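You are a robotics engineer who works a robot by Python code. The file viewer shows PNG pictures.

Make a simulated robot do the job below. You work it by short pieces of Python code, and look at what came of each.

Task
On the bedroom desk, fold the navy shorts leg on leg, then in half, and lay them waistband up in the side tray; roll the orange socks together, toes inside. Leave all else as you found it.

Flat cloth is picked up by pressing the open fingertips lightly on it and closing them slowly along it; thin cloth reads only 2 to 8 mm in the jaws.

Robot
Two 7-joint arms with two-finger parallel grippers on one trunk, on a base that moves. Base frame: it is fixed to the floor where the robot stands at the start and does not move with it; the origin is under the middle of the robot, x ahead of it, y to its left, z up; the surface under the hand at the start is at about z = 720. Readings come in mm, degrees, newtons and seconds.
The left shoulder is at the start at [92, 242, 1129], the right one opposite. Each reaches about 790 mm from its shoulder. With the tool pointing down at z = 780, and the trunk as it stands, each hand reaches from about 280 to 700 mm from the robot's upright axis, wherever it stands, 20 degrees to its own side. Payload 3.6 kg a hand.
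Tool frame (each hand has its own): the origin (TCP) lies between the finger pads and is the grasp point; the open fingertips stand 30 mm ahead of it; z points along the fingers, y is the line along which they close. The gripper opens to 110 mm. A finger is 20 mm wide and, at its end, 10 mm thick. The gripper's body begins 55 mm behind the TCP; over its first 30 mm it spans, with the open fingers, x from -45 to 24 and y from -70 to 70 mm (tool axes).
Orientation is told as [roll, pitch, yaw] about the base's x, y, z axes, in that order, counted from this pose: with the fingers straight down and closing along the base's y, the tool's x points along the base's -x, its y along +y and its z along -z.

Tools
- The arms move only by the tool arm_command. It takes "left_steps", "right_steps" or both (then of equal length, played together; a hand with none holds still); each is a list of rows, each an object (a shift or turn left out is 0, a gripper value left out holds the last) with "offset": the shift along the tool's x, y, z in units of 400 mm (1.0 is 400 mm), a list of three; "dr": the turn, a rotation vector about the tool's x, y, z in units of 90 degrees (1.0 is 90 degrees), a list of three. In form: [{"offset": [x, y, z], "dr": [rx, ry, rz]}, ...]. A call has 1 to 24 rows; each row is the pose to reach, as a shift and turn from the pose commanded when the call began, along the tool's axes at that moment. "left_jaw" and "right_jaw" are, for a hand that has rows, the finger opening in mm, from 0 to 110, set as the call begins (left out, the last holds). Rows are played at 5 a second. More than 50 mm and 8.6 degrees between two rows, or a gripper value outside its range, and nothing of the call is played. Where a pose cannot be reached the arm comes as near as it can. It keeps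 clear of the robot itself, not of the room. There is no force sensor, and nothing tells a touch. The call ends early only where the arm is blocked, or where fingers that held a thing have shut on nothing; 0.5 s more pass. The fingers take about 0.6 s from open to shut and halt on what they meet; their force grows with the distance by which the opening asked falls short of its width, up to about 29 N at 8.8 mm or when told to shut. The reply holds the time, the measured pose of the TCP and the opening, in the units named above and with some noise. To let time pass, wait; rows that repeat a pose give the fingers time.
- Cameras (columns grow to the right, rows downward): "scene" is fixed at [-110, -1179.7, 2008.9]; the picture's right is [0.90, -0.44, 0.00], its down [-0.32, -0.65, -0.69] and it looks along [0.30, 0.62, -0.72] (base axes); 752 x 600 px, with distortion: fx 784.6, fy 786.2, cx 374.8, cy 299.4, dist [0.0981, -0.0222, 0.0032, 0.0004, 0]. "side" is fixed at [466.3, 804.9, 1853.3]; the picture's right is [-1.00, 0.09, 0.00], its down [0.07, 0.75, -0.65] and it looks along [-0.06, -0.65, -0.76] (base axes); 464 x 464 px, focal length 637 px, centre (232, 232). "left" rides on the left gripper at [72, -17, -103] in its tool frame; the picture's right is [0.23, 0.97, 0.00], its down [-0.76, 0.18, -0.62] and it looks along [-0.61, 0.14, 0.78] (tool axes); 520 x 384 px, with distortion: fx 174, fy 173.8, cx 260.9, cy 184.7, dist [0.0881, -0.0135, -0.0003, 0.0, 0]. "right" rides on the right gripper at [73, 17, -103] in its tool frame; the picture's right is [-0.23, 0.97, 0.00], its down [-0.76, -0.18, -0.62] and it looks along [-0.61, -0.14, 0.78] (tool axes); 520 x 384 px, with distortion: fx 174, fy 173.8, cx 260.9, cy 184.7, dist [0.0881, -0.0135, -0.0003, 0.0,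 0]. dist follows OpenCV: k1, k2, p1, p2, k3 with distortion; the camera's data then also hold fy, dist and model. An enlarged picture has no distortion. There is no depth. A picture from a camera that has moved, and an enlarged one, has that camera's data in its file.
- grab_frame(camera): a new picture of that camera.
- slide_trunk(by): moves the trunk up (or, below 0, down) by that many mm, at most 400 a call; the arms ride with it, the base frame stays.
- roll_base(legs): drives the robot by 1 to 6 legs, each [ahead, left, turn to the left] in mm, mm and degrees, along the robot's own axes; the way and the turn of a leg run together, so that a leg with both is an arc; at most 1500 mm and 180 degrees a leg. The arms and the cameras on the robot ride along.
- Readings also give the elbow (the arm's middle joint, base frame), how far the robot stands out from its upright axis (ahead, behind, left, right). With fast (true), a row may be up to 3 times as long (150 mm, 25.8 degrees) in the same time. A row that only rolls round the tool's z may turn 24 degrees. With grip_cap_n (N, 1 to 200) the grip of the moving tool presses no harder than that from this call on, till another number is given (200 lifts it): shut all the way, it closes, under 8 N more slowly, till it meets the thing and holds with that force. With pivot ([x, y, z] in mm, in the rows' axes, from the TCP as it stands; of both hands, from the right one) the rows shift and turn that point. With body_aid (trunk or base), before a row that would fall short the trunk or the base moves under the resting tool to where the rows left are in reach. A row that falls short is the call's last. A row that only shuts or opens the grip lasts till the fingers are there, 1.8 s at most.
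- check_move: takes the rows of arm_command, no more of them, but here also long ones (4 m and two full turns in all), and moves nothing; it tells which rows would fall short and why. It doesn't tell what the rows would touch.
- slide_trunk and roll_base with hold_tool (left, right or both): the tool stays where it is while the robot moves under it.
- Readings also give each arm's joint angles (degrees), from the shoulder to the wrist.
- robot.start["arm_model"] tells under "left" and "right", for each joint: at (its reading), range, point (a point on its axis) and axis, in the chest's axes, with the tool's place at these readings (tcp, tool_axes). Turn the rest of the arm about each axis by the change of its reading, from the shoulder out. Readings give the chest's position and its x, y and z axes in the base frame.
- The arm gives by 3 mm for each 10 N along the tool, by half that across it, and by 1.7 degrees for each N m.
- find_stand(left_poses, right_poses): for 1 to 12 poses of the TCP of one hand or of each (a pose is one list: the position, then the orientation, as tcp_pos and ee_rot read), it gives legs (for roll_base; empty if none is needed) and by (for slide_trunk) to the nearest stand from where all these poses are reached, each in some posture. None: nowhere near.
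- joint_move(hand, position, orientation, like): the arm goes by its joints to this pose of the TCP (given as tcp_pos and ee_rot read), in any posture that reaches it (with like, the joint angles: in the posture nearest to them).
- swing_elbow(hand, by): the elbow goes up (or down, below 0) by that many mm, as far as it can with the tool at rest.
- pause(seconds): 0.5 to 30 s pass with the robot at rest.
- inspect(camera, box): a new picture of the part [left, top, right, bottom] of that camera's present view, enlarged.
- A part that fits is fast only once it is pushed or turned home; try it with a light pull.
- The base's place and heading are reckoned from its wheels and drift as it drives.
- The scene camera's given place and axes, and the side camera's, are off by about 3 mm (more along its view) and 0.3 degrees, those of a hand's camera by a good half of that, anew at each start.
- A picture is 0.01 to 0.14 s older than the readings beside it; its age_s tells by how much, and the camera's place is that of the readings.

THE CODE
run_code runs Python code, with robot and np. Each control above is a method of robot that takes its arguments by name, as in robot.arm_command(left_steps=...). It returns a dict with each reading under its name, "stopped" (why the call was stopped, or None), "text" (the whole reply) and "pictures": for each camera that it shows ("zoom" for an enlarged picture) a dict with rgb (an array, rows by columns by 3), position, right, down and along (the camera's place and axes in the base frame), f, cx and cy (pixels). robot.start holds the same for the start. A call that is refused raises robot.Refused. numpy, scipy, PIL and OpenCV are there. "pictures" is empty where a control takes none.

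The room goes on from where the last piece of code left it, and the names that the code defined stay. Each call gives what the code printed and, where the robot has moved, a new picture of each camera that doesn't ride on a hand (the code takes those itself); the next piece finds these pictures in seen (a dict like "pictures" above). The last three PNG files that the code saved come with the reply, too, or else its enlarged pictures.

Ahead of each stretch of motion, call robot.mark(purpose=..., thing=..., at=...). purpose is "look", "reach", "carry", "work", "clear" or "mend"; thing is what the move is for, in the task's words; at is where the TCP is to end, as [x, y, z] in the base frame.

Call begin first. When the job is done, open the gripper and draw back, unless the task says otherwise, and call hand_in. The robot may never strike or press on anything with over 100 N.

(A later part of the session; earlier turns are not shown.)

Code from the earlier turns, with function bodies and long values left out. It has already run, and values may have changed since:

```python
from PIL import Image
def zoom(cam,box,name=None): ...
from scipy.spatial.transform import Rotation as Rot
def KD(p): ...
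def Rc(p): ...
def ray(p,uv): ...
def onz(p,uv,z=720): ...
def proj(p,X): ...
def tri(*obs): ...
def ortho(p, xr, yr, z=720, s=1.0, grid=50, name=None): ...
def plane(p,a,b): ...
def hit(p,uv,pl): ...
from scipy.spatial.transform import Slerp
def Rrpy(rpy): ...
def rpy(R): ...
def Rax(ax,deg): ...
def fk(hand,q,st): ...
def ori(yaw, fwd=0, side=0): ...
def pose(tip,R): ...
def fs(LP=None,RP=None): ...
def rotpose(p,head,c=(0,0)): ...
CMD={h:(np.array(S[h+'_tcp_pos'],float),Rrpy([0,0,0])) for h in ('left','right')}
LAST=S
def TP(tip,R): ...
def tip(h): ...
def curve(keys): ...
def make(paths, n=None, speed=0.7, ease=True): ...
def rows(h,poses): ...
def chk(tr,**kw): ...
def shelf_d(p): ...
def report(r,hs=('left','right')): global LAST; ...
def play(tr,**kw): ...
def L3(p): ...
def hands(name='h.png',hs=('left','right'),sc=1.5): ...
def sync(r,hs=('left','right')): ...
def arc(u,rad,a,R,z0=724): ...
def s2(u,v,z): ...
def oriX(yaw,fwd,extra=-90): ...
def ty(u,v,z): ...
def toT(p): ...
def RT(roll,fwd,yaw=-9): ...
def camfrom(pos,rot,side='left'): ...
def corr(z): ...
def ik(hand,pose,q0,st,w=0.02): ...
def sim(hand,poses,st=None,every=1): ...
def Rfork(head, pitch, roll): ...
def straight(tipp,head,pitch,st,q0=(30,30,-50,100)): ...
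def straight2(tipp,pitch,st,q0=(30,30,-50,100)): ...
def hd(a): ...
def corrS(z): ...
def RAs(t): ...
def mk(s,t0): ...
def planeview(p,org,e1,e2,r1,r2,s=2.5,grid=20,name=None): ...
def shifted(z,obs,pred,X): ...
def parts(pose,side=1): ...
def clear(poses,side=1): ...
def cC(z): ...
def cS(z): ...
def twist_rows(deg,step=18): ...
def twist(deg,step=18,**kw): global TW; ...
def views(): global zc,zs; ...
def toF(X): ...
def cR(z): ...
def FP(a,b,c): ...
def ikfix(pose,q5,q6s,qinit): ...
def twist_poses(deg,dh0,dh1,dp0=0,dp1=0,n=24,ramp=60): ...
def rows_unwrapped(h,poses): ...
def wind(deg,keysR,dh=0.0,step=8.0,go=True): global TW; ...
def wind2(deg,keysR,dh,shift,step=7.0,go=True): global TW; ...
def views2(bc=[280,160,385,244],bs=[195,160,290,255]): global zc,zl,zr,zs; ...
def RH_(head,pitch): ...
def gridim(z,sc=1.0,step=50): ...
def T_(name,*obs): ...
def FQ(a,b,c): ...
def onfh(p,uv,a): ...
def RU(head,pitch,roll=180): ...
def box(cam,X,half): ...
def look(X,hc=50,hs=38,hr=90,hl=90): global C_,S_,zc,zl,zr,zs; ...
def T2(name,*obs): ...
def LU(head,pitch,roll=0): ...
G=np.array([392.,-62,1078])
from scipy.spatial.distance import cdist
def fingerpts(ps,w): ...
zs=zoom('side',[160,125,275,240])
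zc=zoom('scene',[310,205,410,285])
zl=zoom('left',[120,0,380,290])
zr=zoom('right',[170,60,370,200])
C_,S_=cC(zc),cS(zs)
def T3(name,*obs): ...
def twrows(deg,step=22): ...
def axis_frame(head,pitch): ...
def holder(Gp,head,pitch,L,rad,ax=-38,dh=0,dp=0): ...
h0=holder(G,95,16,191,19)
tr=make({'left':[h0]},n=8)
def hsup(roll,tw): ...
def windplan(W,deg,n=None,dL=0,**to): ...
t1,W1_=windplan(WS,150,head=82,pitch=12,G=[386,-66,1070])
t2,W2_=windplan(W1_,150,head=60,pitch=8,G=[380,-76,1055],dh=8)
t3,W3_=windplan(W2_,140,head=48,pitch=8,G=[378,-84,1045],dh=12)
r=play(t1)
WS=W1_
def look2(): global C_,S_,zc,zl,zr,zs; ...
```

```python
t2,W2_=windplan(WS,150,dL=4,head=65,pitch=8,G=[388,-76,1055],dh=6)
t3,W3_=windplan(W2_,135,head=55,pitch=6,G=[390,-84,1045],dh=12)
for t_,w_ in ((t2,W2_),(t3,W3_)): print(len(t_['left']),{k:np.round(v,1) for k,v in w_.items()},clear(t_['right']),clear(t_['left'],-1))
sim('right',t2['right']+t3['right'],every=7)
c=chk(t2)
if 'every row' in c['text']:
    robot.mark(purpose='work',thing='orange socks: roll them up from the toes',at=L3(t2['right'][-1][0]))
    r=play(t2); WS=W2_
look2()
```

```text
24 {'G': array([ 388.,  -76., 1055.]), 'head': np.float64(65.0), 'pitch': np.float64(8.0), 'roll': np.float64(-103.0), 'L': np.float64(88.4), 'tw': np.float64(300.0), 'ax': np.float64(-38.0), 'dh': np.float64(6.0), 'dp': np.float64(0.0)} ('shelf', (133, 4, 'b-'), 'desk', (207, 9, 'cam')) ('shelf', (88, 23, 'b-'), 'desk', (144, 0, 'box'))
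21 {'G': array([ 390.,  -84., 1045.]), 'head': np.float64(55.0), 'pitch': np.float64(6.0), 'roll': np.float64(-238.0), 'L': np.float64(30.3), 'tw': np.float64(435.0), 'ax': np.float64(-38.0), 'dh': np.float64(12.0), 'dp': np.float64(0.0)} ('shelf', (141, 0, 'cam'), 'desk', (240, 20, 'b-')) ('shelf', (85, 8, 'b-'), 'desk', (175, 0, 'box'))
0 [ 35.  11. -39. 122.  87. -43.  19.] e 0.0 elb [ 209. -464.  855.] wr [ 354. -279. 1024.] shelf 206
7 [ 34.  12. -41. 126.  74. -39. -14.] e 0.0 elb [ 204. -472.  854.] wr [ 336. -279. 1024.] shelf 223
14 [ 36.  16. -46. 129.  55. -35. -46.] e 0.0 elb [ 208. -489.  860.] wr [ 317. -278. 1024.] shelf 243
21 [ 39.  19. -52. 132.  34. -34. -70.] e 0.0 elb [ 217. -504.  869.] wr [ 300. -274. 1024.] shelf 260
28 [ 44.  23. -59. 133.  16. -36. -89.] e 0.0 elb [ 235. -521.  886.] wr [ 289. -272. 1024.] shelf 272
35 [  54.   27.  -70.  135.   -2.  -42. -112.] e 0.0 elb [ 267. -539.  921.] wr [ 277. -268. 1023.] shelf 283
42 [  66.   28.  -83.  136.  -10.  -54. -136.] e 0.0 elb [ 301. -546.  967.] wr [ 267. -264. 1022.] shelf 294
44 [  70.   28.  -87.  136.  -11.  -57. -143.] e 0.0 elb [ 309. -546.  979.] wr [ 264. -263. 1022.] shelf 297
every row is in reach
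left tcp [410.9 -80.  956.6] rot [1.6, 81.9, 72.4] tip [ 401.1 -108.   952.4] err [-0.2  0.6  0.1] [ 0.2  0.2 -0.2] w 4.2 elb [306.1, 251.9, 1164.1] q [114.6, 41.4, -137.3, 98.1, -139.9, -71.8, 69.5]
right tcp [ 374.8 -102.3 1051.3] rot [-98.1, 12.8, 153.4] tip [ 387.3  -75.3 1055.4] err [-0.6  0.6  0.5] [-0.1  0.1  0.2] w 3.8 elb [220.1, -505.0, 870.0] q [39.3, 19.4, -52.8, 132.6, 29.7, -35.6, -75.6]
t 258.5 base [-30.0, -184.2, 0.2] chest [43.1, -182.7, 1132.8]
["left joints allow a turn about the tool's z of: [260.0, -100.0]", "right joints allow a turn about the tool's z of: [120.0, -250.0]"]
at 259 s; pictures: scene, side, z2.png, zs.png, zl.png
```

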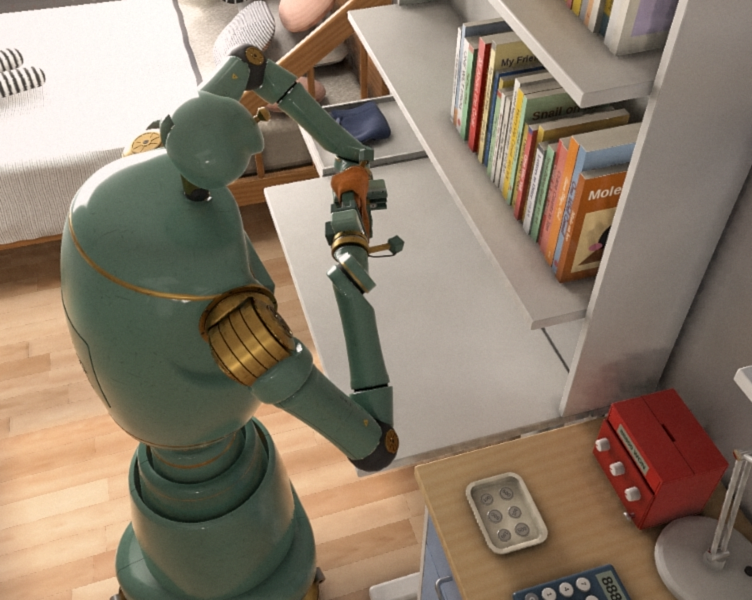

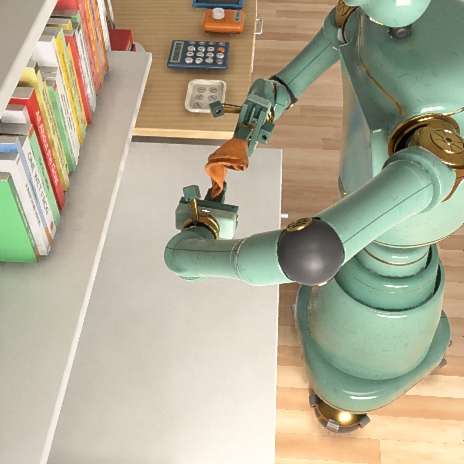

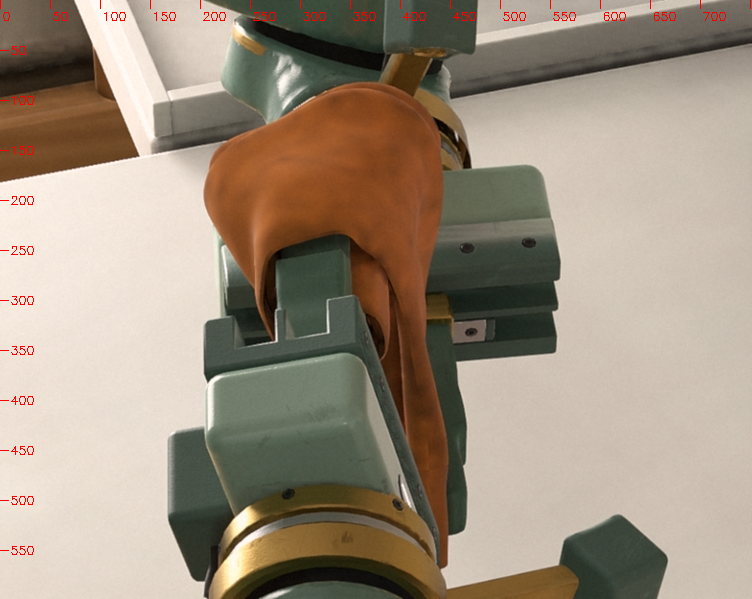

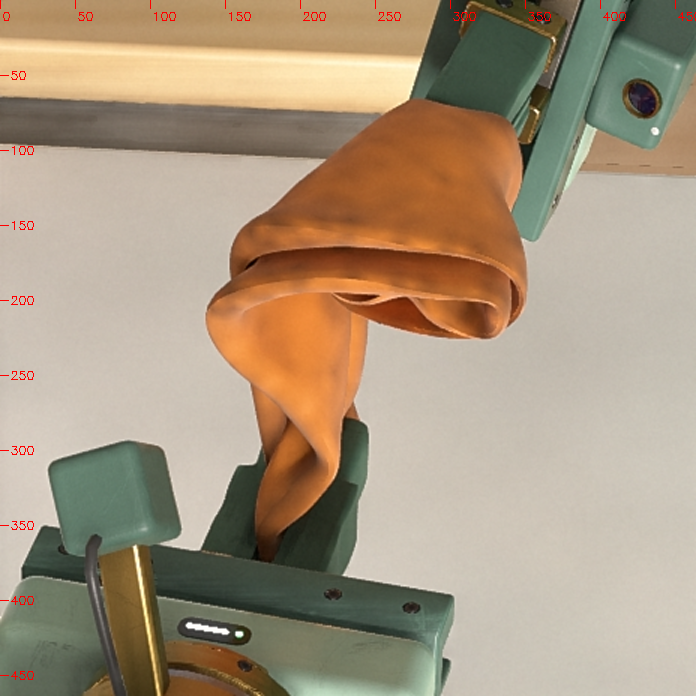

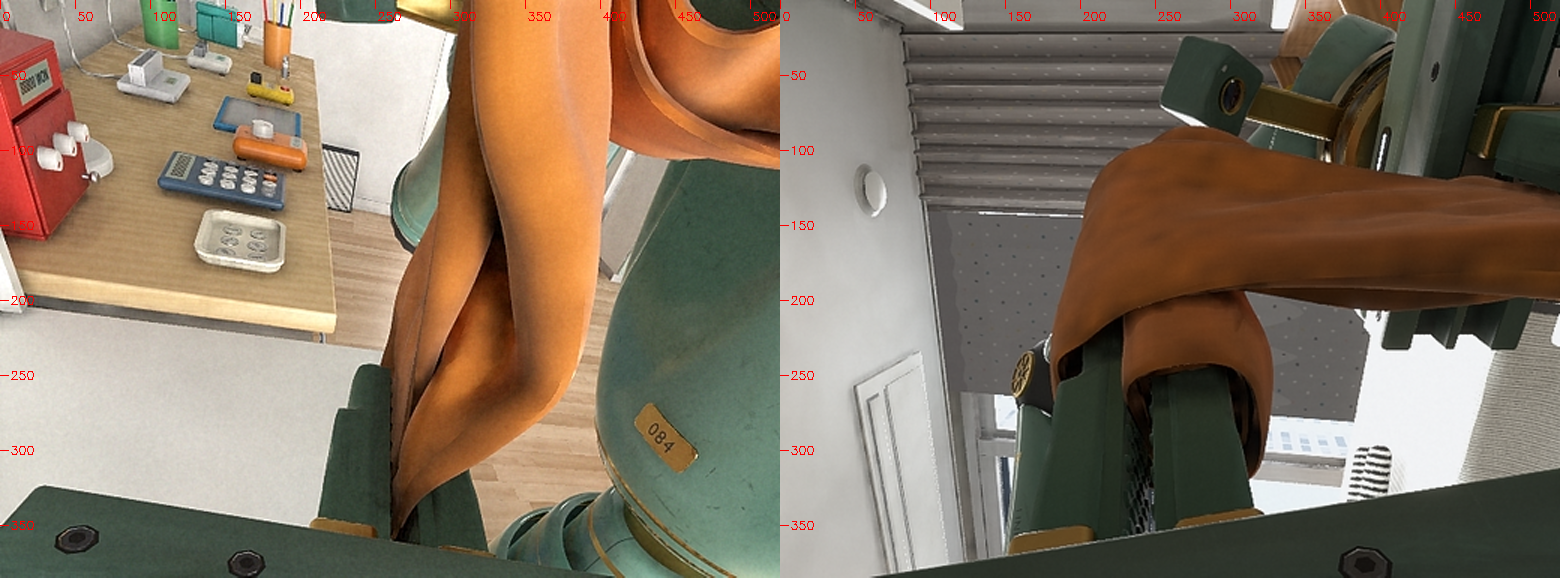

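```python
pr=np.array(LAST['right_tcp_pos']);Rr=Rrpy(LAST['right_ee_rot'])
def ontool(p,uv,axis,val):
    o,d=ray(p,uv); o=Rr.T@(o-pr); d=Rr.T@d; t=(val-o[axis])/d[axis]; X=o+t*d; return (X-[0,0,30]).round()
for nm_,uv,x in (('edge on finger corner',(186,240),12),('edge mid',(230,206),15),('edge',(300,196),16),('edge far',(400,207),18),('edge farther',(500,200),20),('first turn edge',(275,243),11),('heel edge',(270,85),38),('heel edge A',(250,97),38),('heel-side leg',(480,118),20)):
    print(nm_,ontool(zr,uv,0,x))
for nm_,a,b in (('heel corner near',(205,185),(349,198)),('heel far B',(390,88),(138,210)),('heel far A',(420,110),(154,170)),('top edge on finger',(335,236),(280,66))):
    X,res=tri((C_,a),(S_,b)); print(nm_,(Rr.T@(X-pr)-[0,0,30]).round(),res)
zl=zoom('left',[200,0,520,236],'zl.png')
```

```text
edge on finger corner [ 12. -15. -26.]
edge mid [ 15.  -1. -15.]
edge [ 16.  22. -20.]
edge far [ 18.  45. -42.]
edge farther [ 20.  65. -51.]
first turn edge [ 11.  12. -36.]
heel edge [38. 20. 32.]
heel edge A [38. 12. 21.]
heel-side leg [20. 83. -1.]
heel corner near [-40. -12.  13.] [0.4, 0.4]
heel far B [23.  0. 54.] [6.1, 6.1]
heel far A [29. -5. 36.] [1.7, 1.7]
top edge on finger [  6. -23. -30.] [1.7, 1.7]
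at 259 s; pictures: zl.png
```

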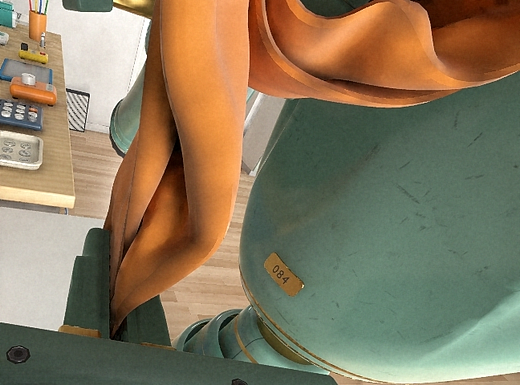

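```python
t3,W3_=windplan(WS,120,n=20,dL=-1,head=57,pitch=6,G=[392,-84,1047],dh=10,dp=20,ax=-46)
print({k:np.round(v,1) for k,v in W3_.items()},clear(t3['right']),clear(t3['left'],-1))
c=chk(t3)
if 'every row' in c['text']:
    robot.mark(purpose='work',thing='orange socks: roll them up from the toes',at=L3(t3['right'][-1][0]))
    r=play(t3); WS=W3_
def look2(bl=[60,0,460,295]):
    global zc,zs,zr,zl,C_,S_
    X=WS['G']; zc=zoom('scene',box('scene',X+[5,0,-25],55)); zs=zoom('side',box('side',X+[10,0,-25],42)); zr=zoom('right',[150,50,390,227]); zl=zoom('left',bl)
    C_,S_=cC(zc),cS(zs)
    Image.fromarray(gridim(zc)).save('z2.png'); Image.fromarray(gridim(zs,1.5)).save('zs.png')
    Image.fromarray(np.hstack([gridim(zl,1.5),gridim(zr,1.5)])).save('zl.png')
look2()
```

```text
{'G': array([ 392.,  -84., 1047.]), 'head': np.float64(57.0), 'pitch': np.float64(6.0), 'roll': np.float64(-223.0), 'L': np.float64(35.8), 'tw': np.float64(420.0), 'ax': np.float64(-46.0), 'dh': np.float64(10.0), 'dp': np.float64(20.0)} ('shelf', (141, 0, 'cam'), 'desk', (241, 0, 'b+')) ('shelf', (87, 17, 'b-'), 'desk', (171, 19, 'wrist'))
every row is in reach
left tcp [ 402.4 -104.8  989.7] rot [178.6, 76.0, -114.6] tip [ 391.  -131.6  997. ] err [-0.5  0.9  0.3] [ 0.1  0.3 -0.2] w 4.2 elb [317.0, 238.7, 1113.9] q [101.7, 39.2, -125.9, 93.8, -125.7, -87.9, 71.9]
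right tcp [ 375.2 -108.7 1043.9] rot [98.7, 46.9, -26.5] tip [ 391.4  -83.6 1047. ] err [-0.6  0.3  0. ] [0.1 0.2 0.1] w 3.5 elb [299.1, -550.0, 966.1] q [65.9, 29.1, -81.6, 135.6, -9.1, -50.7, -134.3]
t 263.0 base [-30.0, -184.2, 0.2] chest [42.9, -182.7, 1133.4]
["left joints allow a turn about the tool's z of: [270.0, -100.0]", "right joints allow a turn about the tool's z of: [190.0, -140.0]"]
at 264 s; pictures: scene, side, z2.png, zs.png, zl.png
```

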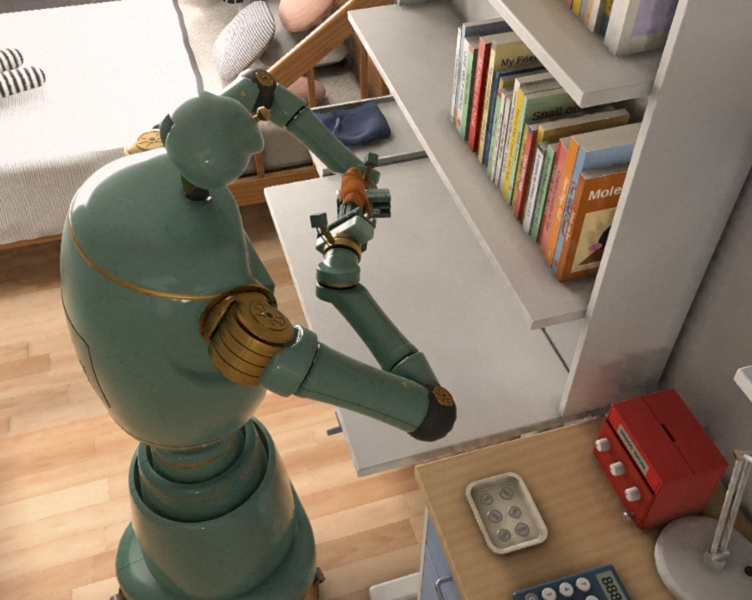

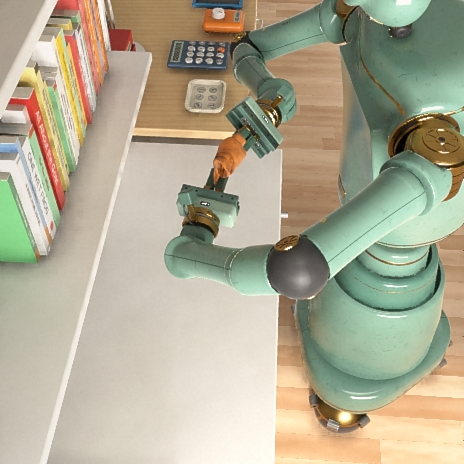

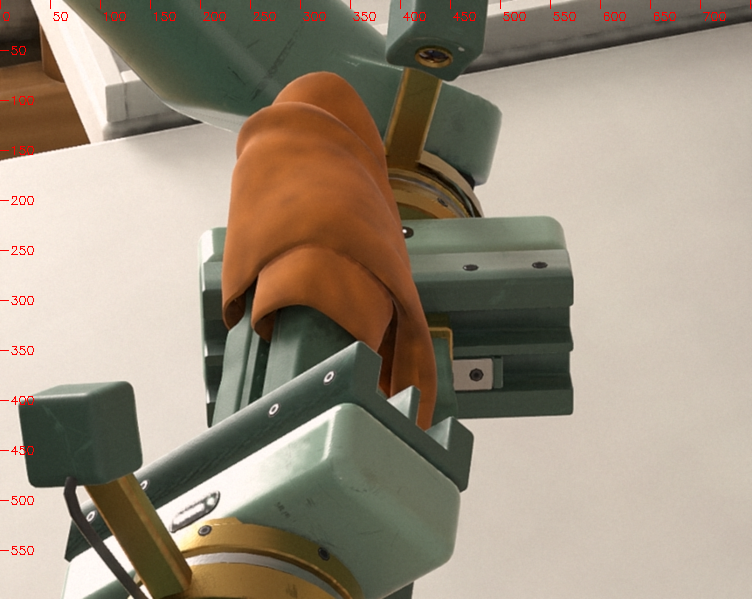

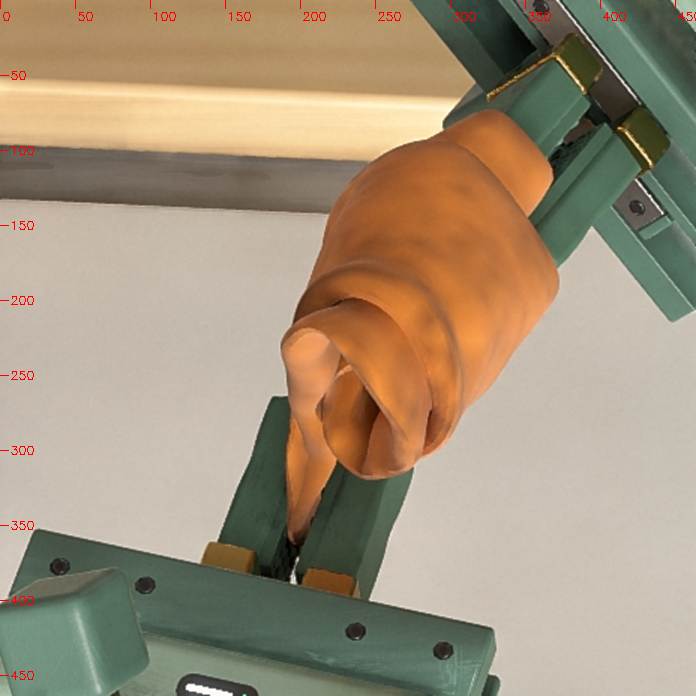

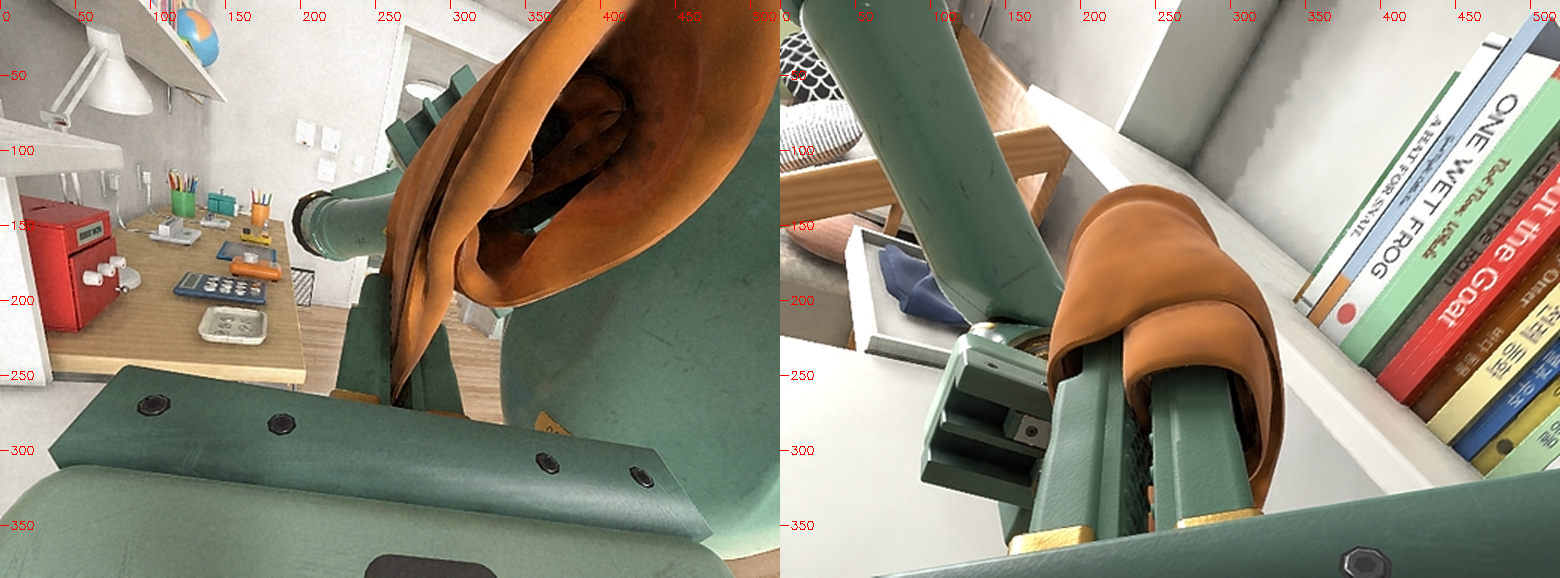

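```python
t_,up_,n_=axis_frame(57,6); Gp=WS['G']
def RP(a,b,c): return Gp+a*t_+b*n_+c*up_
def toR(X): d=np.asarray(X)-Gp; return np.array([d@t_,d@n_,d@up_]).round()
print(toR(tip('left')))
kL=[TP(RP(-22,14,-50),LU(-116,11,0)),TP(RP(6,5,-44),LU(-120,-4,0)),TP(RP(16,4,-32),LU(-123,-40,0)),TP(RP(14,4,-22),LU(-123,-78,0))]
kR=[CMD['right'],TP(Gp,RU(57,6,-230)),TP(Gp,RU(57,6,-248)),TP(Gp,RU(57,6,-263))]
tr=make({'left':kL,'right':kR},n=19); tr={h:[CMD[h]]*2+v for h,v in tr.items()}
print(clear(tr['right']),clear(tr['left'],-1)); c=chk(tr)
sim('left',tr['left'],every=4); sim('right',tr['right'],every=5)
for i,ps in enumerate(tr['left']):
    if i%2==0: print(i,toR(ps[0]+30*ps[1][:,2]),'palm',toR(ps[0]-55*ps[1][:,2]),'palm-x',toR(ps[0]+ps[1]@[-25,0,-55]),'palm+x',toR(ps[0]+ps[1]@[24,0,-55]),'cam',toR(ps[0]+ps[1]@[72,-17,-103]))
```

```text
[-46.  26. -46.]
('shelf', (176, 20, 'box'), 'desk', (234, 19, 'b-')) ('shelf', (60, 6, 'wrist'), 'desk', (171, 0, 'wrist'))
left hand would fall short: row 16, 17, 18, 19, 20, 21 (row 16: joint 3, 5 at its end (1 is at the shoulder); short by 4.0 mm and 7.0 degrees; another posture of the arm reaches the last pose; with body_aid the robot looks for a place from which the rows are in reach)
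0 [ 101.   39. -126.   93. -126.  -88.   72.] e 0.0 elb [ 317.  238. 1112.] wr [475.  64. 943.] shelf 140
4 [ 108.   41. -129.   89. -131.  -95.   82.] e 0.0 elb [ 309.  250. 1140.] wr [501. 105. 978.] shelf 121
8 [ 124.   40. -136.   93. -146.  -89.   88.] e 0.0 elb [ 300.  247. 1206.] wr [ 512.  105. 1069.] shelf 110
12 [ 140.   35. -142.   98. -161.  -79.   95.] e 0.0 elb [ 283.  222. 1279.] wr [ 498.   71. 1158.] shelf 119
16 [ 151.   22. -147.   98. -164.  -79.  101.] e 26.1 elb [ 270.  161. 1339.] wr [ 487.   11. 1219.] shelf 120
20 [ 157.   11. -147.   97. -164.  -83.  109.] e 52.6 elb [ 256.  103. 1371.] wr [ 471.  -52. 1255.] shelf 125
0 [  66.   29.  -82.  135.   -9.  -51. -134.] e 0.0 elb [ 299. -550.  966.] wr [ 273. -267. 1024.] shelf 288
5 [  67.   29.  -83.  135.  -10.  -51. -137.] e 0.0 elb [ 303. -551.  972.] wr [ 273. -267. 1024.] shelf 288
10 [  72.   30.  -87.  135.  -12.  -53. -145.] e 0.0 elb [ 313. -552.  990.] wr [ 273. -267. 1024.] shelf 288
15 [  76.   30.  -91.  135.  -13.  -56. -152.] e 0.0 elb [ 322. -552. 1007.] wr [ 273. -267. 1024.] shelf 288
20 [  79.   30.  -94.  135.  -14.  -57. -157.] e 0.0 elb [ 327. -552. 1019.] wr [ 273. -267. 1024.] shelf 288
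0 [-46.  26. -46.] palm [ 33.  12. -75.] palm-x [ 24.  13. -98.] palm+x [ 41.  11. -52.] cam [104.  17. -24.]
2 [-28.  17. -49.] palm [ 52.   5. -75.] palm-x [ 44.   6. -99.] palm+x [ 59.   5. -52.] cam [121.  14. -22.]
4 [ -6.   8. -50.] palm [ 77.   1. -66.] palm-x [ 73.   1. -91.] palm+x [ 82.   0. -43.] cam [139.  12.  -5.]
6 [  6.   5. -44.] palm [ 91.   1. -46.] palm-x [ 90.   1. -71.] palm+x [ 92.   1. -22.] cam [141.  15.  25.]
8 [  9.   5. -39.] palm [ 92.   2. -25.] palm-x [ 97.   2. -49.] palm+x [88.  2. -1.] cam [128.  18.  55.]
10 [ 12.   4. -35.] palm [91.  3. -3.] palm-x [100.   3. -27.] palm+x [82.  3. 19.] cam [109.  20.  81.]
12 [ 16.   4. -32.] palm [86.  4. 15.] palm-x [100.   4.  -5.] palm+x [73.  4. 35.] cam [ 86.  21. 102.]
14 [ 18.   4. -29.] palm [78.  4. 31.] palm-x [96.  4. 14.] palm+x [61.  4. 48.] cam [ 60.  21. 116.]
16 [ 18.   4. -26.] palm [65.  4. 44.] palm-x [86.  4. 30.] palm+x [45.  4. 58.] cam [ 32.  21. 124.]
18 [ 16.   4. -24.] palm [51.  4. 53.] palm-x [74.  4. 43.] palm+x [30.  4. 63.] cam [  6.  21. 127.]
20 [ 14.   4. -22.] palm [40.  4. 59.] palm-x [64.  4. 51.] palm+x [17.  4. 66.] cam [-13.  21. 127.]
at 267 s; pictures: scene, side
```

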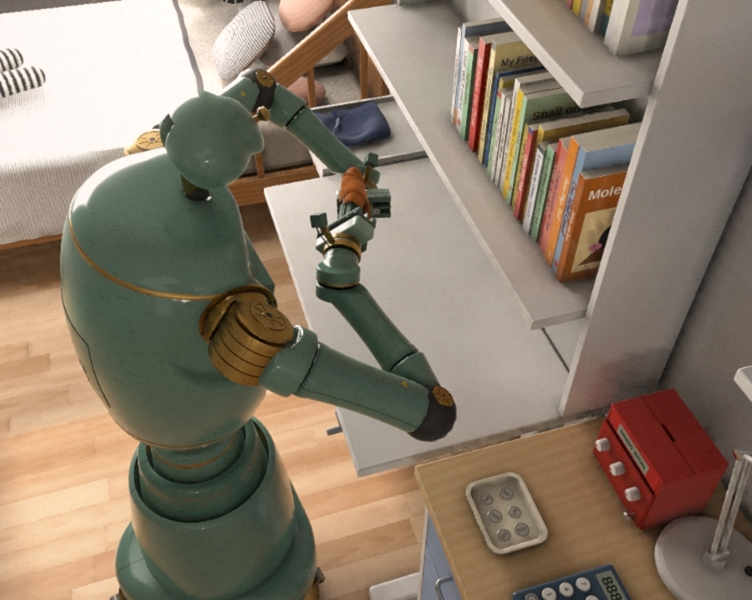

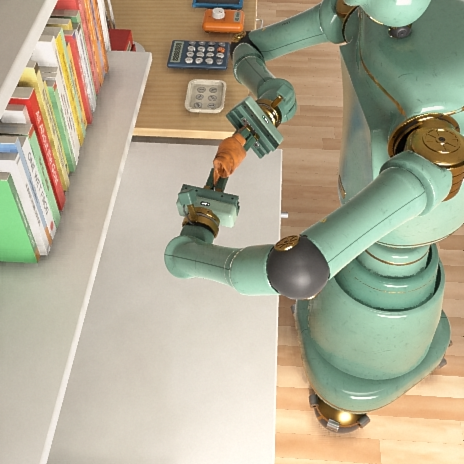

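```python
def stripposes(Gd,head,pitch,lean=8,ax=-62,up=-14):
    t,u,n=axis_frame(head,pitch)
    return TP(Gd,RU(head,pitch,-270)), TP(Gd+ax*t+up*u,LU(head-180,-(90+pitch-lean),0))
def track(hand,keys,n=30):
    ps=make({hand:keys},n=n,ease=False)[hand]; q=np.array(LAST[hand+'_joint angles'],float); worst=0
    for p_ in ps:
        q,e=ik(hand,p_,q,LAST); worst=max(worst,e)
    pts,_,_=fk(hand,q,LAST); return q.round(),round(worst,1),pts[3].round(),clear(ps,1 if hand=='right' else -1)
for Gd,head in (([430,-150,750],57),([430,-150,750],48),([410,-190,750],57),([440,-100,750],57),([420,-150,750],68)):
    pr_,pl_=stripposes(np.array(Gd,float),head,-29)
    print(Gd,head); print('  R',track('right',[pr_])); print('  L',track('left',[pl_]))
```

```text
[430, -150, 750] 57
  R (array([  77.,   31., -117.,  109.,  -15.,  -37., -165.]), np.float64(0.0), array([ 315., -561., 1003.]), ('shelf', (160, 14, 'b+'), 'desk', (7, 29, 'b-')))
  L (array([ 112.,    4., -147.,   87., -164.,  -40.,   71.]), np.float64(12.2), array([ 372.,   66., 1163.]), ('shelf', (71, 21, 'wrist'), 'desk', (85, 29, 'box')))
[430, -150, 750] 48
  R (array([  73.,   30., -114.,  112.,   -8.,  -51., -164.]), np.float64(0.0), array([ 307., -554.,  982.]), ('shelf', (166, 12, 'b+'), 'desk', (7, 29, 'b-')))
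  L (array([ 111.,    2., -147.,   82., -164.,  -50.,   70.]), np.float64(16.7), array([ 373.,   57., 1157.]), ('shelf', (61, 21, 'wrist'), 'desk', (85, 29, 'box')))
[410, -190, 750] 57
  R (array([  75.,   39., -117.,  115.,  -20.,  -35., -167.]), np.float64(0.0), array([ 290., -600., 1004.]), ('shelf', (167, 14, 'b+'), 'desk', (7, 29, 'b-')))
  L (array([ 114.,   -3., -147.,   89., -164.,  -34.,   73.]), np.float64(1.1), array([ 370.,   28., 1173.]), ('shelf', (79, 17, 'wrist'), 'desk', (85, 29, 'box')))
[440, -100, 750] 57
  R (array([  78.,   21., -117.,  103.,   -9.,  -39., -164.]), np.float64(0.0), array([ 334., -513., 1000.]), ('shelf', (159, 15, 'b+'), 'desk', (7, 29, 'b-')))
  L (array([ 110.,   12., -147.,   85., -164.,  -48.,   69.]), np.float64(24.9), array([ 369.,  108., 1153.]), ('shelf', (69, 19, 'wrist'), 'desk', (85, 29, 'box')))
[420, -150, 750] 68
  R (array([  80.,   32., -119.,  107.,  -27.,  -21., -165.]), np.float64(0.0), array([ 317., -568., 1016.]), ('shelf', (157, 13, 'b+'), 'desk', (7, 29, 'b-')))
  L (array([ 114.,    5., -147.,   94., -164.,  -26.,   72.]), np.float64(5.7), array([ 371.,   74., 1173.]), ('shelf', (87, 0, 'b-'), 'desk', (85, 29, 'box')))
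at 267 s; pictures: none, as the robot has not moved
```

```python
def stripposes(Gd,head,pitch,phi=0,lean=8,ax=-62,up=-14):
    t,u,n=axis_frame(head,pitch)
    u2=u*np.cos(np.radians(phi))-n*np.sin(np.radians(phi))       # direction the left hand comes from
    zt=-(u2*np.cos(np.radians(lean))+t*np.sin(np.radians(lean)))
    xt=-(t-(t@zt)*zt); xt/=np.linalg.norm(xt)
    return TP(Gd,RU(head,pitch,-270-phi)), TP(Gd+ax*t+up*u2,np.c_[xt,np.cross(zt,xt),zt])
def track2(hand,keys,n=24):
    ps=make({hand:keys},n=n,ease=False)[hand]; q=np.array(LAST[hand+'_joint angles'],float); worst=0
    for p_ in ps:
        q,e=ik(hand,p_,q,LAST); worst=max(worst,e)
    pts,_,_=fk(hand,q,LAST); cl=clear(ps,1 if hand=='right' else -1); return q.round().astype(int).tolist(),int(worst),pts[3].round().astype(int).tolist(),cl[1][0],cl[3][0]
for Gd,head,phi in (([420,-170,750],57,15),([420,-170,750],57,30),([420,-170,750],68,15),([420,-170,750],68,30),([410,-170,750],80,0),([410,-170,750],80,15),([410,-220,750],68,15),([400,-230,750],75,0)):
    pr_,pl_=stripposes(np.array(Gd,float),head,-29,phi)
    print(Gd,head,phi,'\n  R',track2('right',[pr_]),'\n  L',track2('left',[pl_]))
```

```text
[420, -170, 750] 57 15 
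  R ([81, 33, -123, 112, -20, -39, -172], 0, [317, -571, 1019], 165, 8) 
  L ([113, 7, -145, 101, -154, -11, 42], 0, [371, 84, 1169], 88, 82)
[420, -170, 750] 57 30 
  R ([89, 27, -134, 112, -24, -45, -172], 0, [340, -547, 1049], 160, 12) 
  L ([98, 24, -128, 110, -161, 15, 15], 0, [353, 166, 1092], 88, 69)
[420, -170, 750] 68 15 
  R ([82, 35, -122, 108, -36, -20, -172], 0, [315, -580, 1027], 156, 8) 
  L ([111, 11, -140, 105, -150, 2, 37], 0, [370, 100, 1157], 88, 82)
[420, -170, 750] 68 30 
  R ([88, 31, -130, 108, -43, -25, -172], 0, [330, -566, 1047], 150, 12) 
  L ([87, 28, -116, 113, -164, 32, 8], 0, [337, 182, 1046], 88, 69)
[410, -170, 750] 80 0 
  R ([76, 38, -110, 103, -49, 3, -166], 0, [296, -594, 1006], 152, 7) 
  L ([115, 2, -147, 98, -153, -13, 67], 0, [370, 58, 1181], 88, 85)
[410, -170, 750] 80 15 
  R ([75, 38, -109, 103, -59, 4, -171], 0, [293, -595, 1003], 150, 8) 
  L ([103, 17, -131, 109, -152, 22, 31], 0, [366, 130, 1121], 88, 82)
[410, -220, 750] 68 15 
  R ([79, 45, -118, 111, -45, -14, -172], 0, [278, -626, 1025], 157, 8) 
  L ([109, 3, -138, 101, -146, 6, 37], 0, [373, 59, 1150], 88, 82)
[400, -230, 750] 75 0 
  R ([71, 49, -107, 109, -51, 3, -167], 0, [253, -642, 1009], 156, 7) 
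  L ([115, -9, -147, 92, -146, -17, 68], 0, [364, -3, 1180], 88, 85)
at 267 s; pictures: none, as the robot has not moved
```

```python
HD,PT,PHI=68,-32,12
Gd=np.array([425.,-200,750])
tD,uD,nD=axis_frame(HD,PT)
pRd,pLd=stripposes(Gd,HD,PT,PHI); pRd=TP(Gd,RU(HD,PT,-278))
pL,RL=CMD['left']
Gpre=Gd-50*nD+np.array([0,0,85.])
preL=(pLd[0]-50*pLd[1][:,2]+np.array([-10,25,105.]),pLd[1])
kL=[(pL-60*RL[:,2]+[0,0,-4],RL),TP(RP(66,20,-52),LU(-112,4,0)),TP([424,-60,985],Slerp([0,1],Rot.from_matrix([LU(-112,4,0),pLd[1]]))(0.42).as_matrix()),preL]
kR=[TP(Gp,RU(57,6,-238)),TP(Gp+[0,-4,-6],RU(58,5,-254)),TP([388,-135,935],RU(63,-4,-270)),TP(Gpre,RU(HD,-18,-278))]
tr=make({'left':kL,'right':kR},n=22); tr={h:[CMD[h]]*2+v for h,v in tr.items()}
print(clear(tr['right']),clear(tr['left'],-1)); c=chk(tr)
sim('left',tr['left'],every=5); sim('right',tr['right'],every=5)
def rollpts(ps):
    p,R=ps; T=p+30*R[:,2]; a=np.array([T+s*R[:,2] for s in np.arange(-45,56,10)]); return np.vstack([a,a[:7]+[20,-10,-50]])
def handpts(ps,w):
    p,R=ps; return np.vstack([fingerpts(ps,w),[p+R@[a,b,c] for a in(-45,0,24) for b in(-70,-35,0,35,70) for c in(-55,-85)],[p+R@[72,0,-103]]])
print([int(cdist(rollpts(b),handpts(a,60)).min()) for a,b in zip(tr['left'],tr['right'])])
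print([int(cdist(handpts(b,4),handpts(a,60)).min()) for a,b in zip(tr['left'],tr['right'])])
```

```text
('shelf', (163, 13, 'box'), 'desk', (69, 23, 'b-')) ('shelf', (47, 9, 'b-'), 'desk', (153, 5, 'wrist'))
every row is in reach
0 [ 101.   39. -126.   93. -126.  -88.   72.] e 0.0 elb [ 317.  238. 1112.] wr [475.  64. 943.] shelf 140
5 [  99.   41. -126.   86. -124.  -99.   78.] e 0.0 elb [ 310.  247. 1101.] wr [493. 108. 925.] shelf 129
10 [ 109.   45. -129.   80. -130. -102.   89.] e 0.0 elb [ 297.  264. 1142.] wr [528. 169. 995.] shelf 104
15 [ 127.   47. -139.  101. -155.  -68.   80.] e 0.0 elb [ 274.  276. 1207.] wr [ 478.  131. 1062.] shelf 147
20 [ 136.   30. -144.  115. -164.  -31.   73.] e 0.0 elb [ 304.  200. 1267.] wr [ 429.   16. 1082.] shelf 178
23 [ 136.   16. -143.  116. -164.  -16.   73.] e 0.0 elb [ 323.  132. 1285.] wr [ 408.  -53. 1078.] shelf 188
0 [  66.   29.  -82.  135.   -9.  -51. -134.] e 0.0 elb [ 299. -550.  966.] wr [ 273. -267. 1024.] shelf 288
5 [  70.   30.  -85.  135.  -11.  -52. -141.] e 0.0 elb [ 308. -552.  981.] wr [ 273. -267. 1024.] shelf 288
10 [  78.   32.  -93.  136.  -14.  -52. -153.] e 0.0 elb [ 319. -564. 1015.] wr [ 278. -277. 1021.] shelf 282
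15 [  75.   43. -104.  130.  -35.  -35. -159.] e 0.0 elb [ 282. -617. 1015.] wr [ 290. -336.  944.] shelf 261
20 [  77.   47. -111.  126.  -42.  -25. -163.] e 0.0 elb [ 271. -633. 1022.] wr [ 298. -367.  910.] shelf 248
23 [  79.   47. -115.  124.  -42.  -23. -166.] e 0.0 elb [ 273. -634. 1029.] wr [ 300. -375.  903.] shelf 244
[24, 24, 24, 25, 25, 25, 26, 36, 47, 39, 35, 25, 28, 38, 55, 66, 73, 78, 81, 80, 77, 73, 68, 62]
[19, 19, 26, 33, 39, 44, 48, 52, 60, 68, 69, 70, 74, 79, 86, 89, 88, 85, 79, 72, 65, 59, 53, 41]
at 270 s; pictures: scene, side
```

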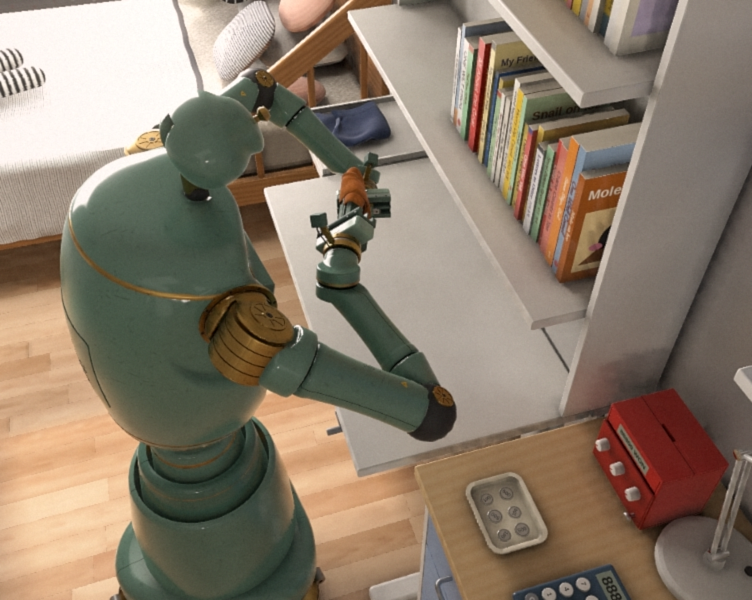

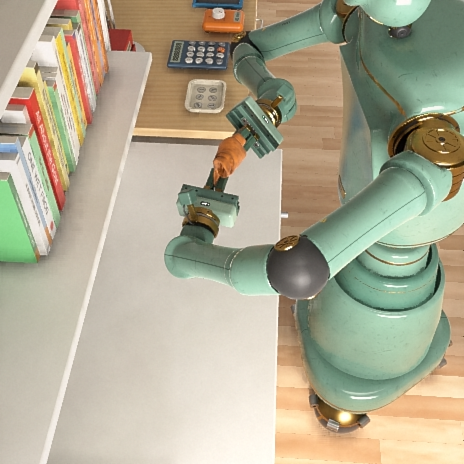

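```python
kL=[(pL-55*RL[:,2]+[0,0,-4],RL),TP(RP(62,18,-56),LU(-108,2,0))]
kR=[TP(Gp,RU(57,6,-236)),TP(Gp+[0,-6,-4],RU(59,5,-253))]
tr=make({'left':kL,'right':kR},n=7); tr={h:[CMD[h]]*2+v for h,v in tr.items()}
print(clear(tr['left'],-1)); c=chk(tr)
if 'every row' in c['text']:
    robot.mark(purpose='work',thing='orange socks: let the cuffs go and wind them in',at=L3(kR[-1][0]))
    r=play(tr,left_jaw=44,grip_cap_n=25)
WS['G']=tip('right'); look2([110,0,410,222])
```

```text
('shelf', (57, 8, 'b-'), 'desk', (154, 4, 'wrist'))
every row is in reach
left tcp [453.2  -7.7 996.6] rot [177.4, 88.0, -110.5] tip [444.  -36.2 997.6] err [ 0.1  1.  -0.1] [0.  0.1 0.1] w 44.2 elb [284.2, 278.9, 1136.1] q [107.8, 48.7, -126.5, 84.3, -134.2, -94.9, 86.5]
right tcp [ 376.3 -115.4 1041. ] rot [95.4, 16.9, -29.1] tip [ 391.5  -89.7 1043.7] err [-0.3  0.2  0.6] [ 0.1 -0.1  0.3] w 3.8 elb [317.0, -564.9, 1008.9] q [76.3, 32.2, -90.4, 135.8, -13.5, -50.2, -152.3]
t 272.8 base [-30.0, -184.2, 0.2] chest [43.2, -182.5, 1132.4]
["left joints allow a turn about the tool's z of: [280.0, -90.0]", "right joints allow a turn about the tool's z of: [240.0, -100.0]"]
at 273 s; pictures: scene, side, z2.png, zs.png, zl.png
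```

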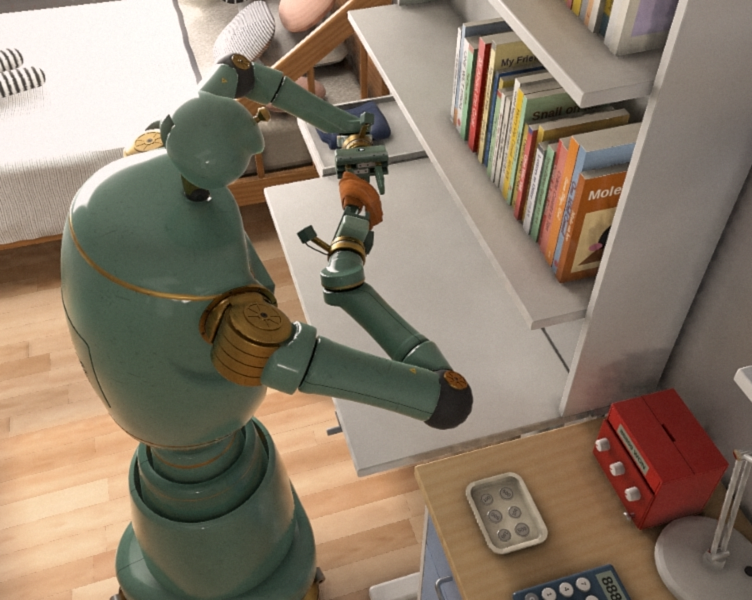

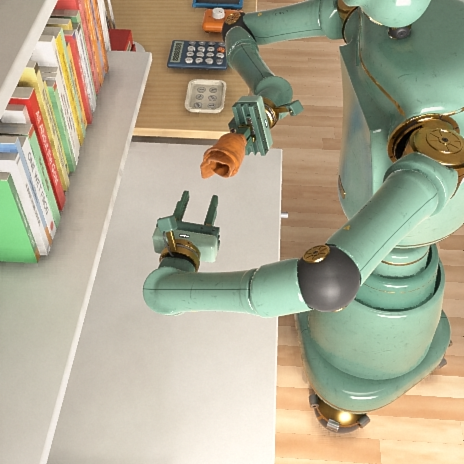

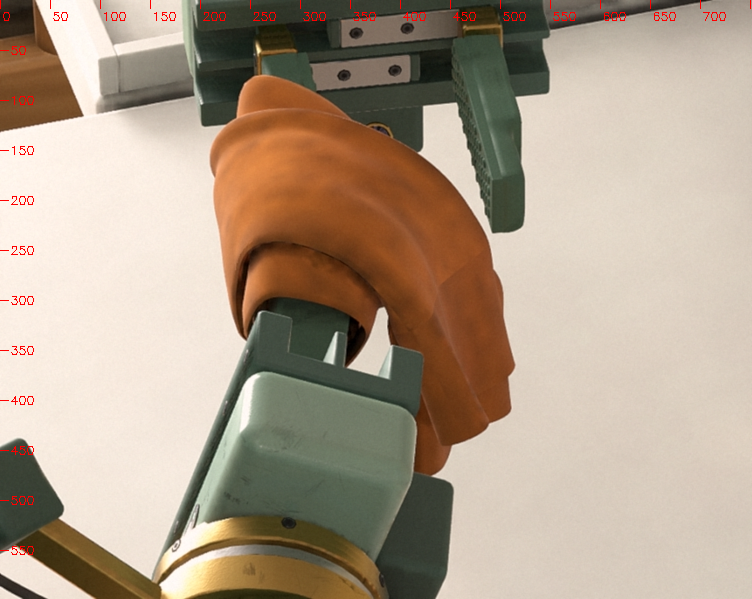

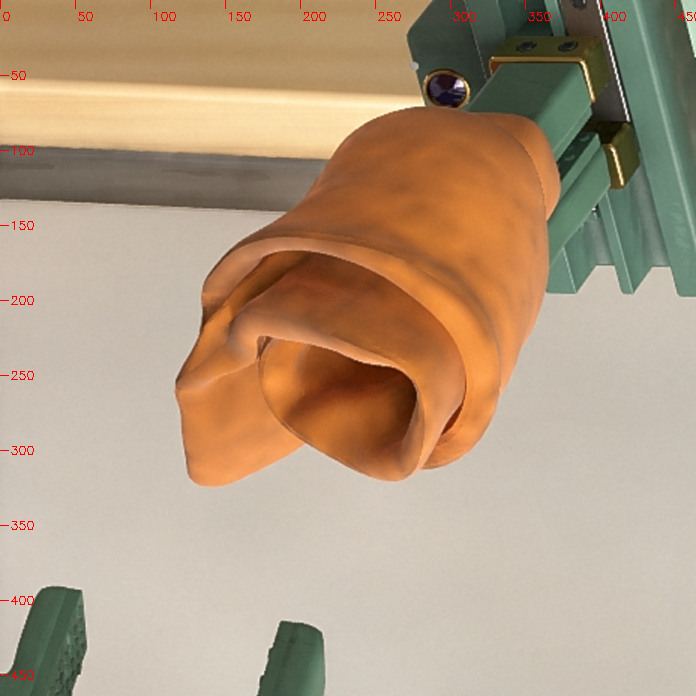

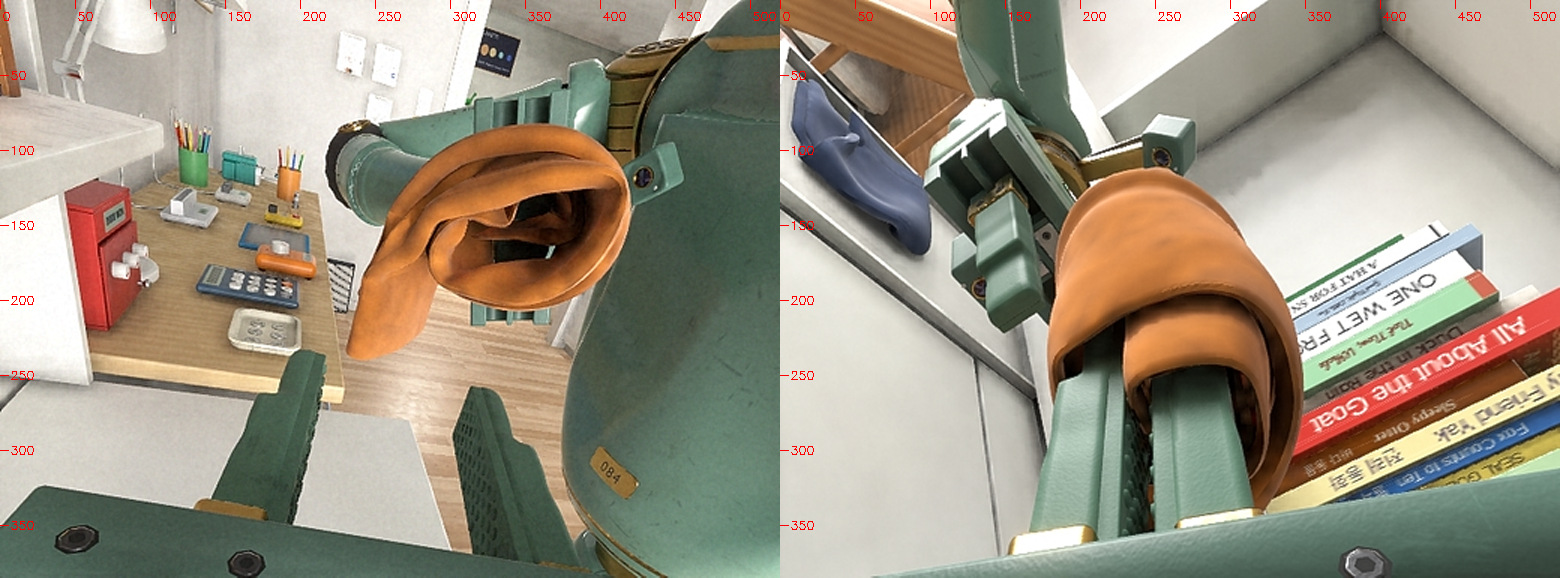

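```python
Gp=np.array(LAST['right_tcp_pos'])+30*Rrpy(LAST['right_ee_rot'])[:,2]; t_,up_,n_=axis_frame(59,5)
def T4(name,*obs):
    X,res=tri(*obs); print(name,toR(X),res); return X
T4('B cuff heel corner',(S_,(130,321)),(zl,(233,237)))
T4('   +scene',(S_,(130,321)),(zl,(233,237)),(C_,(509,412)))
T4('A cuff heel corner/kink',(S_,(118,258)),(zl,(240,183)))
T4('B heel tip low',(S_,(262,320)),(zl,(365,204)))
T4('B heel near',(S_,(305,262)),(zl,(416,125)))
T4('B heel far',(S_,(174,245)),(zl,(287,170)))
T4('A top edge',(S_,(195,160)),(zl,(355,85)))
for nm_,uv in (('A instep corner',(445,443)),('B instep corner',(430,472)),('A heel corner',(514,370))):
    o,d=ray(C_,uv); print(nm_,[toR(o+d*((b-(o-Gp)@n_)/(d@n_))) for b in (25,32,40)])
zl2=zoom('left',[225,30,375,141],'zl.png')
```

```text
B cuff heel corner [  7.  47. -64.] [0.4, 0.4]
   +scene [  3.  48. -67.] [1.3, 1.4, 0.6]
A cuff heel corner/kink [ 17.  47. -29.] [0.6, 0.6]
B heel tip low [ 38. -20. -17.] [1.3, 1.3]
B heel near [ 38. -31.  17.] [3.3, 3.3]
B heel far [ 18.  24. -15.] [0.7, 0.7]
A top edge [27.  7. 30.] [5.7, 5.7]
A instep corner [array([  51.,   25., -133.]), array([-20.,  32., -59.]), array([-101.,   40.,   25.])]
B instep corner [array([  4.,  25., -97.]), array([-64.,  32., -25.]), array([-142.,   40.,   57.])]
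A heel corner [array([ 319.,   25., -370.]), array([ 231.,   32., -281.]), array([ 131.,   40., -180.])]
at 274 s; pictures: zl.png
```

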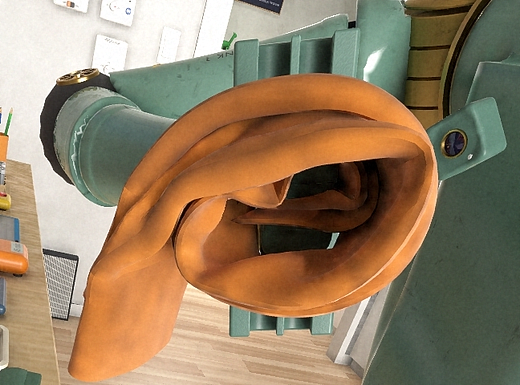

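```python
Gd=np.array([428.,-198,754])
pRd,pLd=stripposes(Gd,HD,PT,PHI); pRd=TP(Gd,RU(HD,PT,-276))
def zz(X,z): X=np.array(X,float); X[2]=z; return X
kR=[TP([378,-128,930],RU(63,-6,-253)),TP(zz(Gd-76*nD,815),RU(HD,-24,-253)),TP(zz(Gd-44*nD,776),RU(HD,-29,-256)),pRd]
preL=(pLd[0]-62*pLd[1][:,2],pLd[1])
sl=Slerp([0,1],Rot.from_matrix([CMD['left'][1],pLd[1]]))
kL=[TP([440,-45,965],sl(0.18).as_matrix()),TP([425,-105,915],sl(0.5).as_matrix()),TP([412,-150,885],sl(0.72).as_matrix()),preL]
tr=make({'left':kL,'right':kR},n=22)
print(clear(tr['right']),clear(tr['left'],-1)); c=chk(tr)
sim('left',tr['left'],every=4); sim('right',tr['right'],every=5)
print([int(cdist(rollpts(b),handpts(a,30)).min()) for a,b in zip(tr['left'],tr['right'])])
print([int(cdist(handpts(b,4),handpts(a,30)).min()) for a,b in zip(tr['left'],tr['right'])])
print([ (int((b[0]+30*b[1][:,2]-Gd)@nD),int((b[0]+30*b[1][:,2])[2])) for b in tr['right']])
print(preL[0]+30*preL[1][:,2], pLd[1][:,2])
```

```text
('shelf', (169, 21, 'wrist'), 'desk', (17, 20, 'b-')) ('shelf', (57, 0, 'b-'), 'desk', (131, 21, 'box'))
every row is in reach
0 [ 108.   48. -127.   84. -135.  -94.   86.] e 0.0 elb [ 285.  278. 1136.] wr [511. 172. 991.] shelf 121
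4 [ 110.   48. -129.   86. -140.  -89.   83.] e 0.0 elb [ 284.  279. 1143.] wr [507. 169. 993.] shelf 125
8 [ 113.   47. -133.   92. -150.  -74.   76.] e 0.0 elb [ 288.  274. 1156.] wr [493. 144. 999.] shelf 135
12 [ 118.   40. -137.  103. -161.  -47.   69.] e 0.0 elb [ 309.  244. 1179.] wr [ 462.   70. 1006.] shelf 153
16 [ 121.   26. -141.  108. -164.  -24.   64.] e 0.0 elb [ 340.  182. 1203.] wr [ 436.   -7. 1005.] shelf 168
20 [ 120.   15. -142.  107. -164.  -12.   62.] e 0.0 elb [ 358.  124. 1204.] wr [423. -59. 990.] shelf 172
21 [ 120.   13. -142.  106. -164.  -11.   62.] e 0.0 elb [ 360.  113. 1204.] wr [421. -68. 986.] shelf 173
0 [  76.   33.  -91.  136.  -14.  -49. -152.] e 0.0 elb [ 313. -570. 1007.] wr [ 279. -283. 1017.] shelf 279
5 [  72.   40.  -98.  133.  -23.  -39. -153.] e 0.0 elb [ 284. -604.  998.] wr [ 279. -316.  964.] shelf 275
10 [  75.   45. -111.  128.  -21.  -30. -160.] e 0.0 elb [ 274. -624. 1011.] wr [ 279. -353.  911.] shelf 269
15 [  81.   41. -118.  116.  -20.  -21. -165.] e 0.0 elb [ 295. -609. 1027.] wr [ 324. -362.  878.] shelf 223
20 [  84.   39. -121.  110.  -27.  -16. -172.] e 0.0 elb [ 306. -601. 1038.] wr [ 355. -370.  870.] shelf 191
21 [  85.   39. -122.  109.  -28.  -15. -172.] e 0.0 elb [ 308. -599. 1041.] wr [ 358. -371.  871.] shelf 188
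[34, 28, 25, 29, 34, 43, 55, 69, 83, 96, 108, 116, 117, 113, 106, 97, 88, 79, 71, 62, 54, 48]
[71, 73, 78, 82, 86, 92, 98, 103, 107, 109, 111, 110, 105, 87, 68, 55, 44, 34, 27, 25, 25, 25]
[(-73, 1031), (-73, 1018), (-72, 1002), (-72, 986), (-72, 967), (-72, 948), (-72, 927), (-73, 904), (-74, 880), (-75, 856), (-76, 833), (-75, 814), (-68, 798), (-55, 785), (-43, 775), (-35, 769), (-27, 764), (-19, 760), (-13, 757), (-8, 755), (-3, 754), (0, 754)]
[ 411.11118022 -213.49553495  821.59872777] [-0.04560043 -0.66247711 -0.74769291]
at 274 s; pictures: scene, side
```

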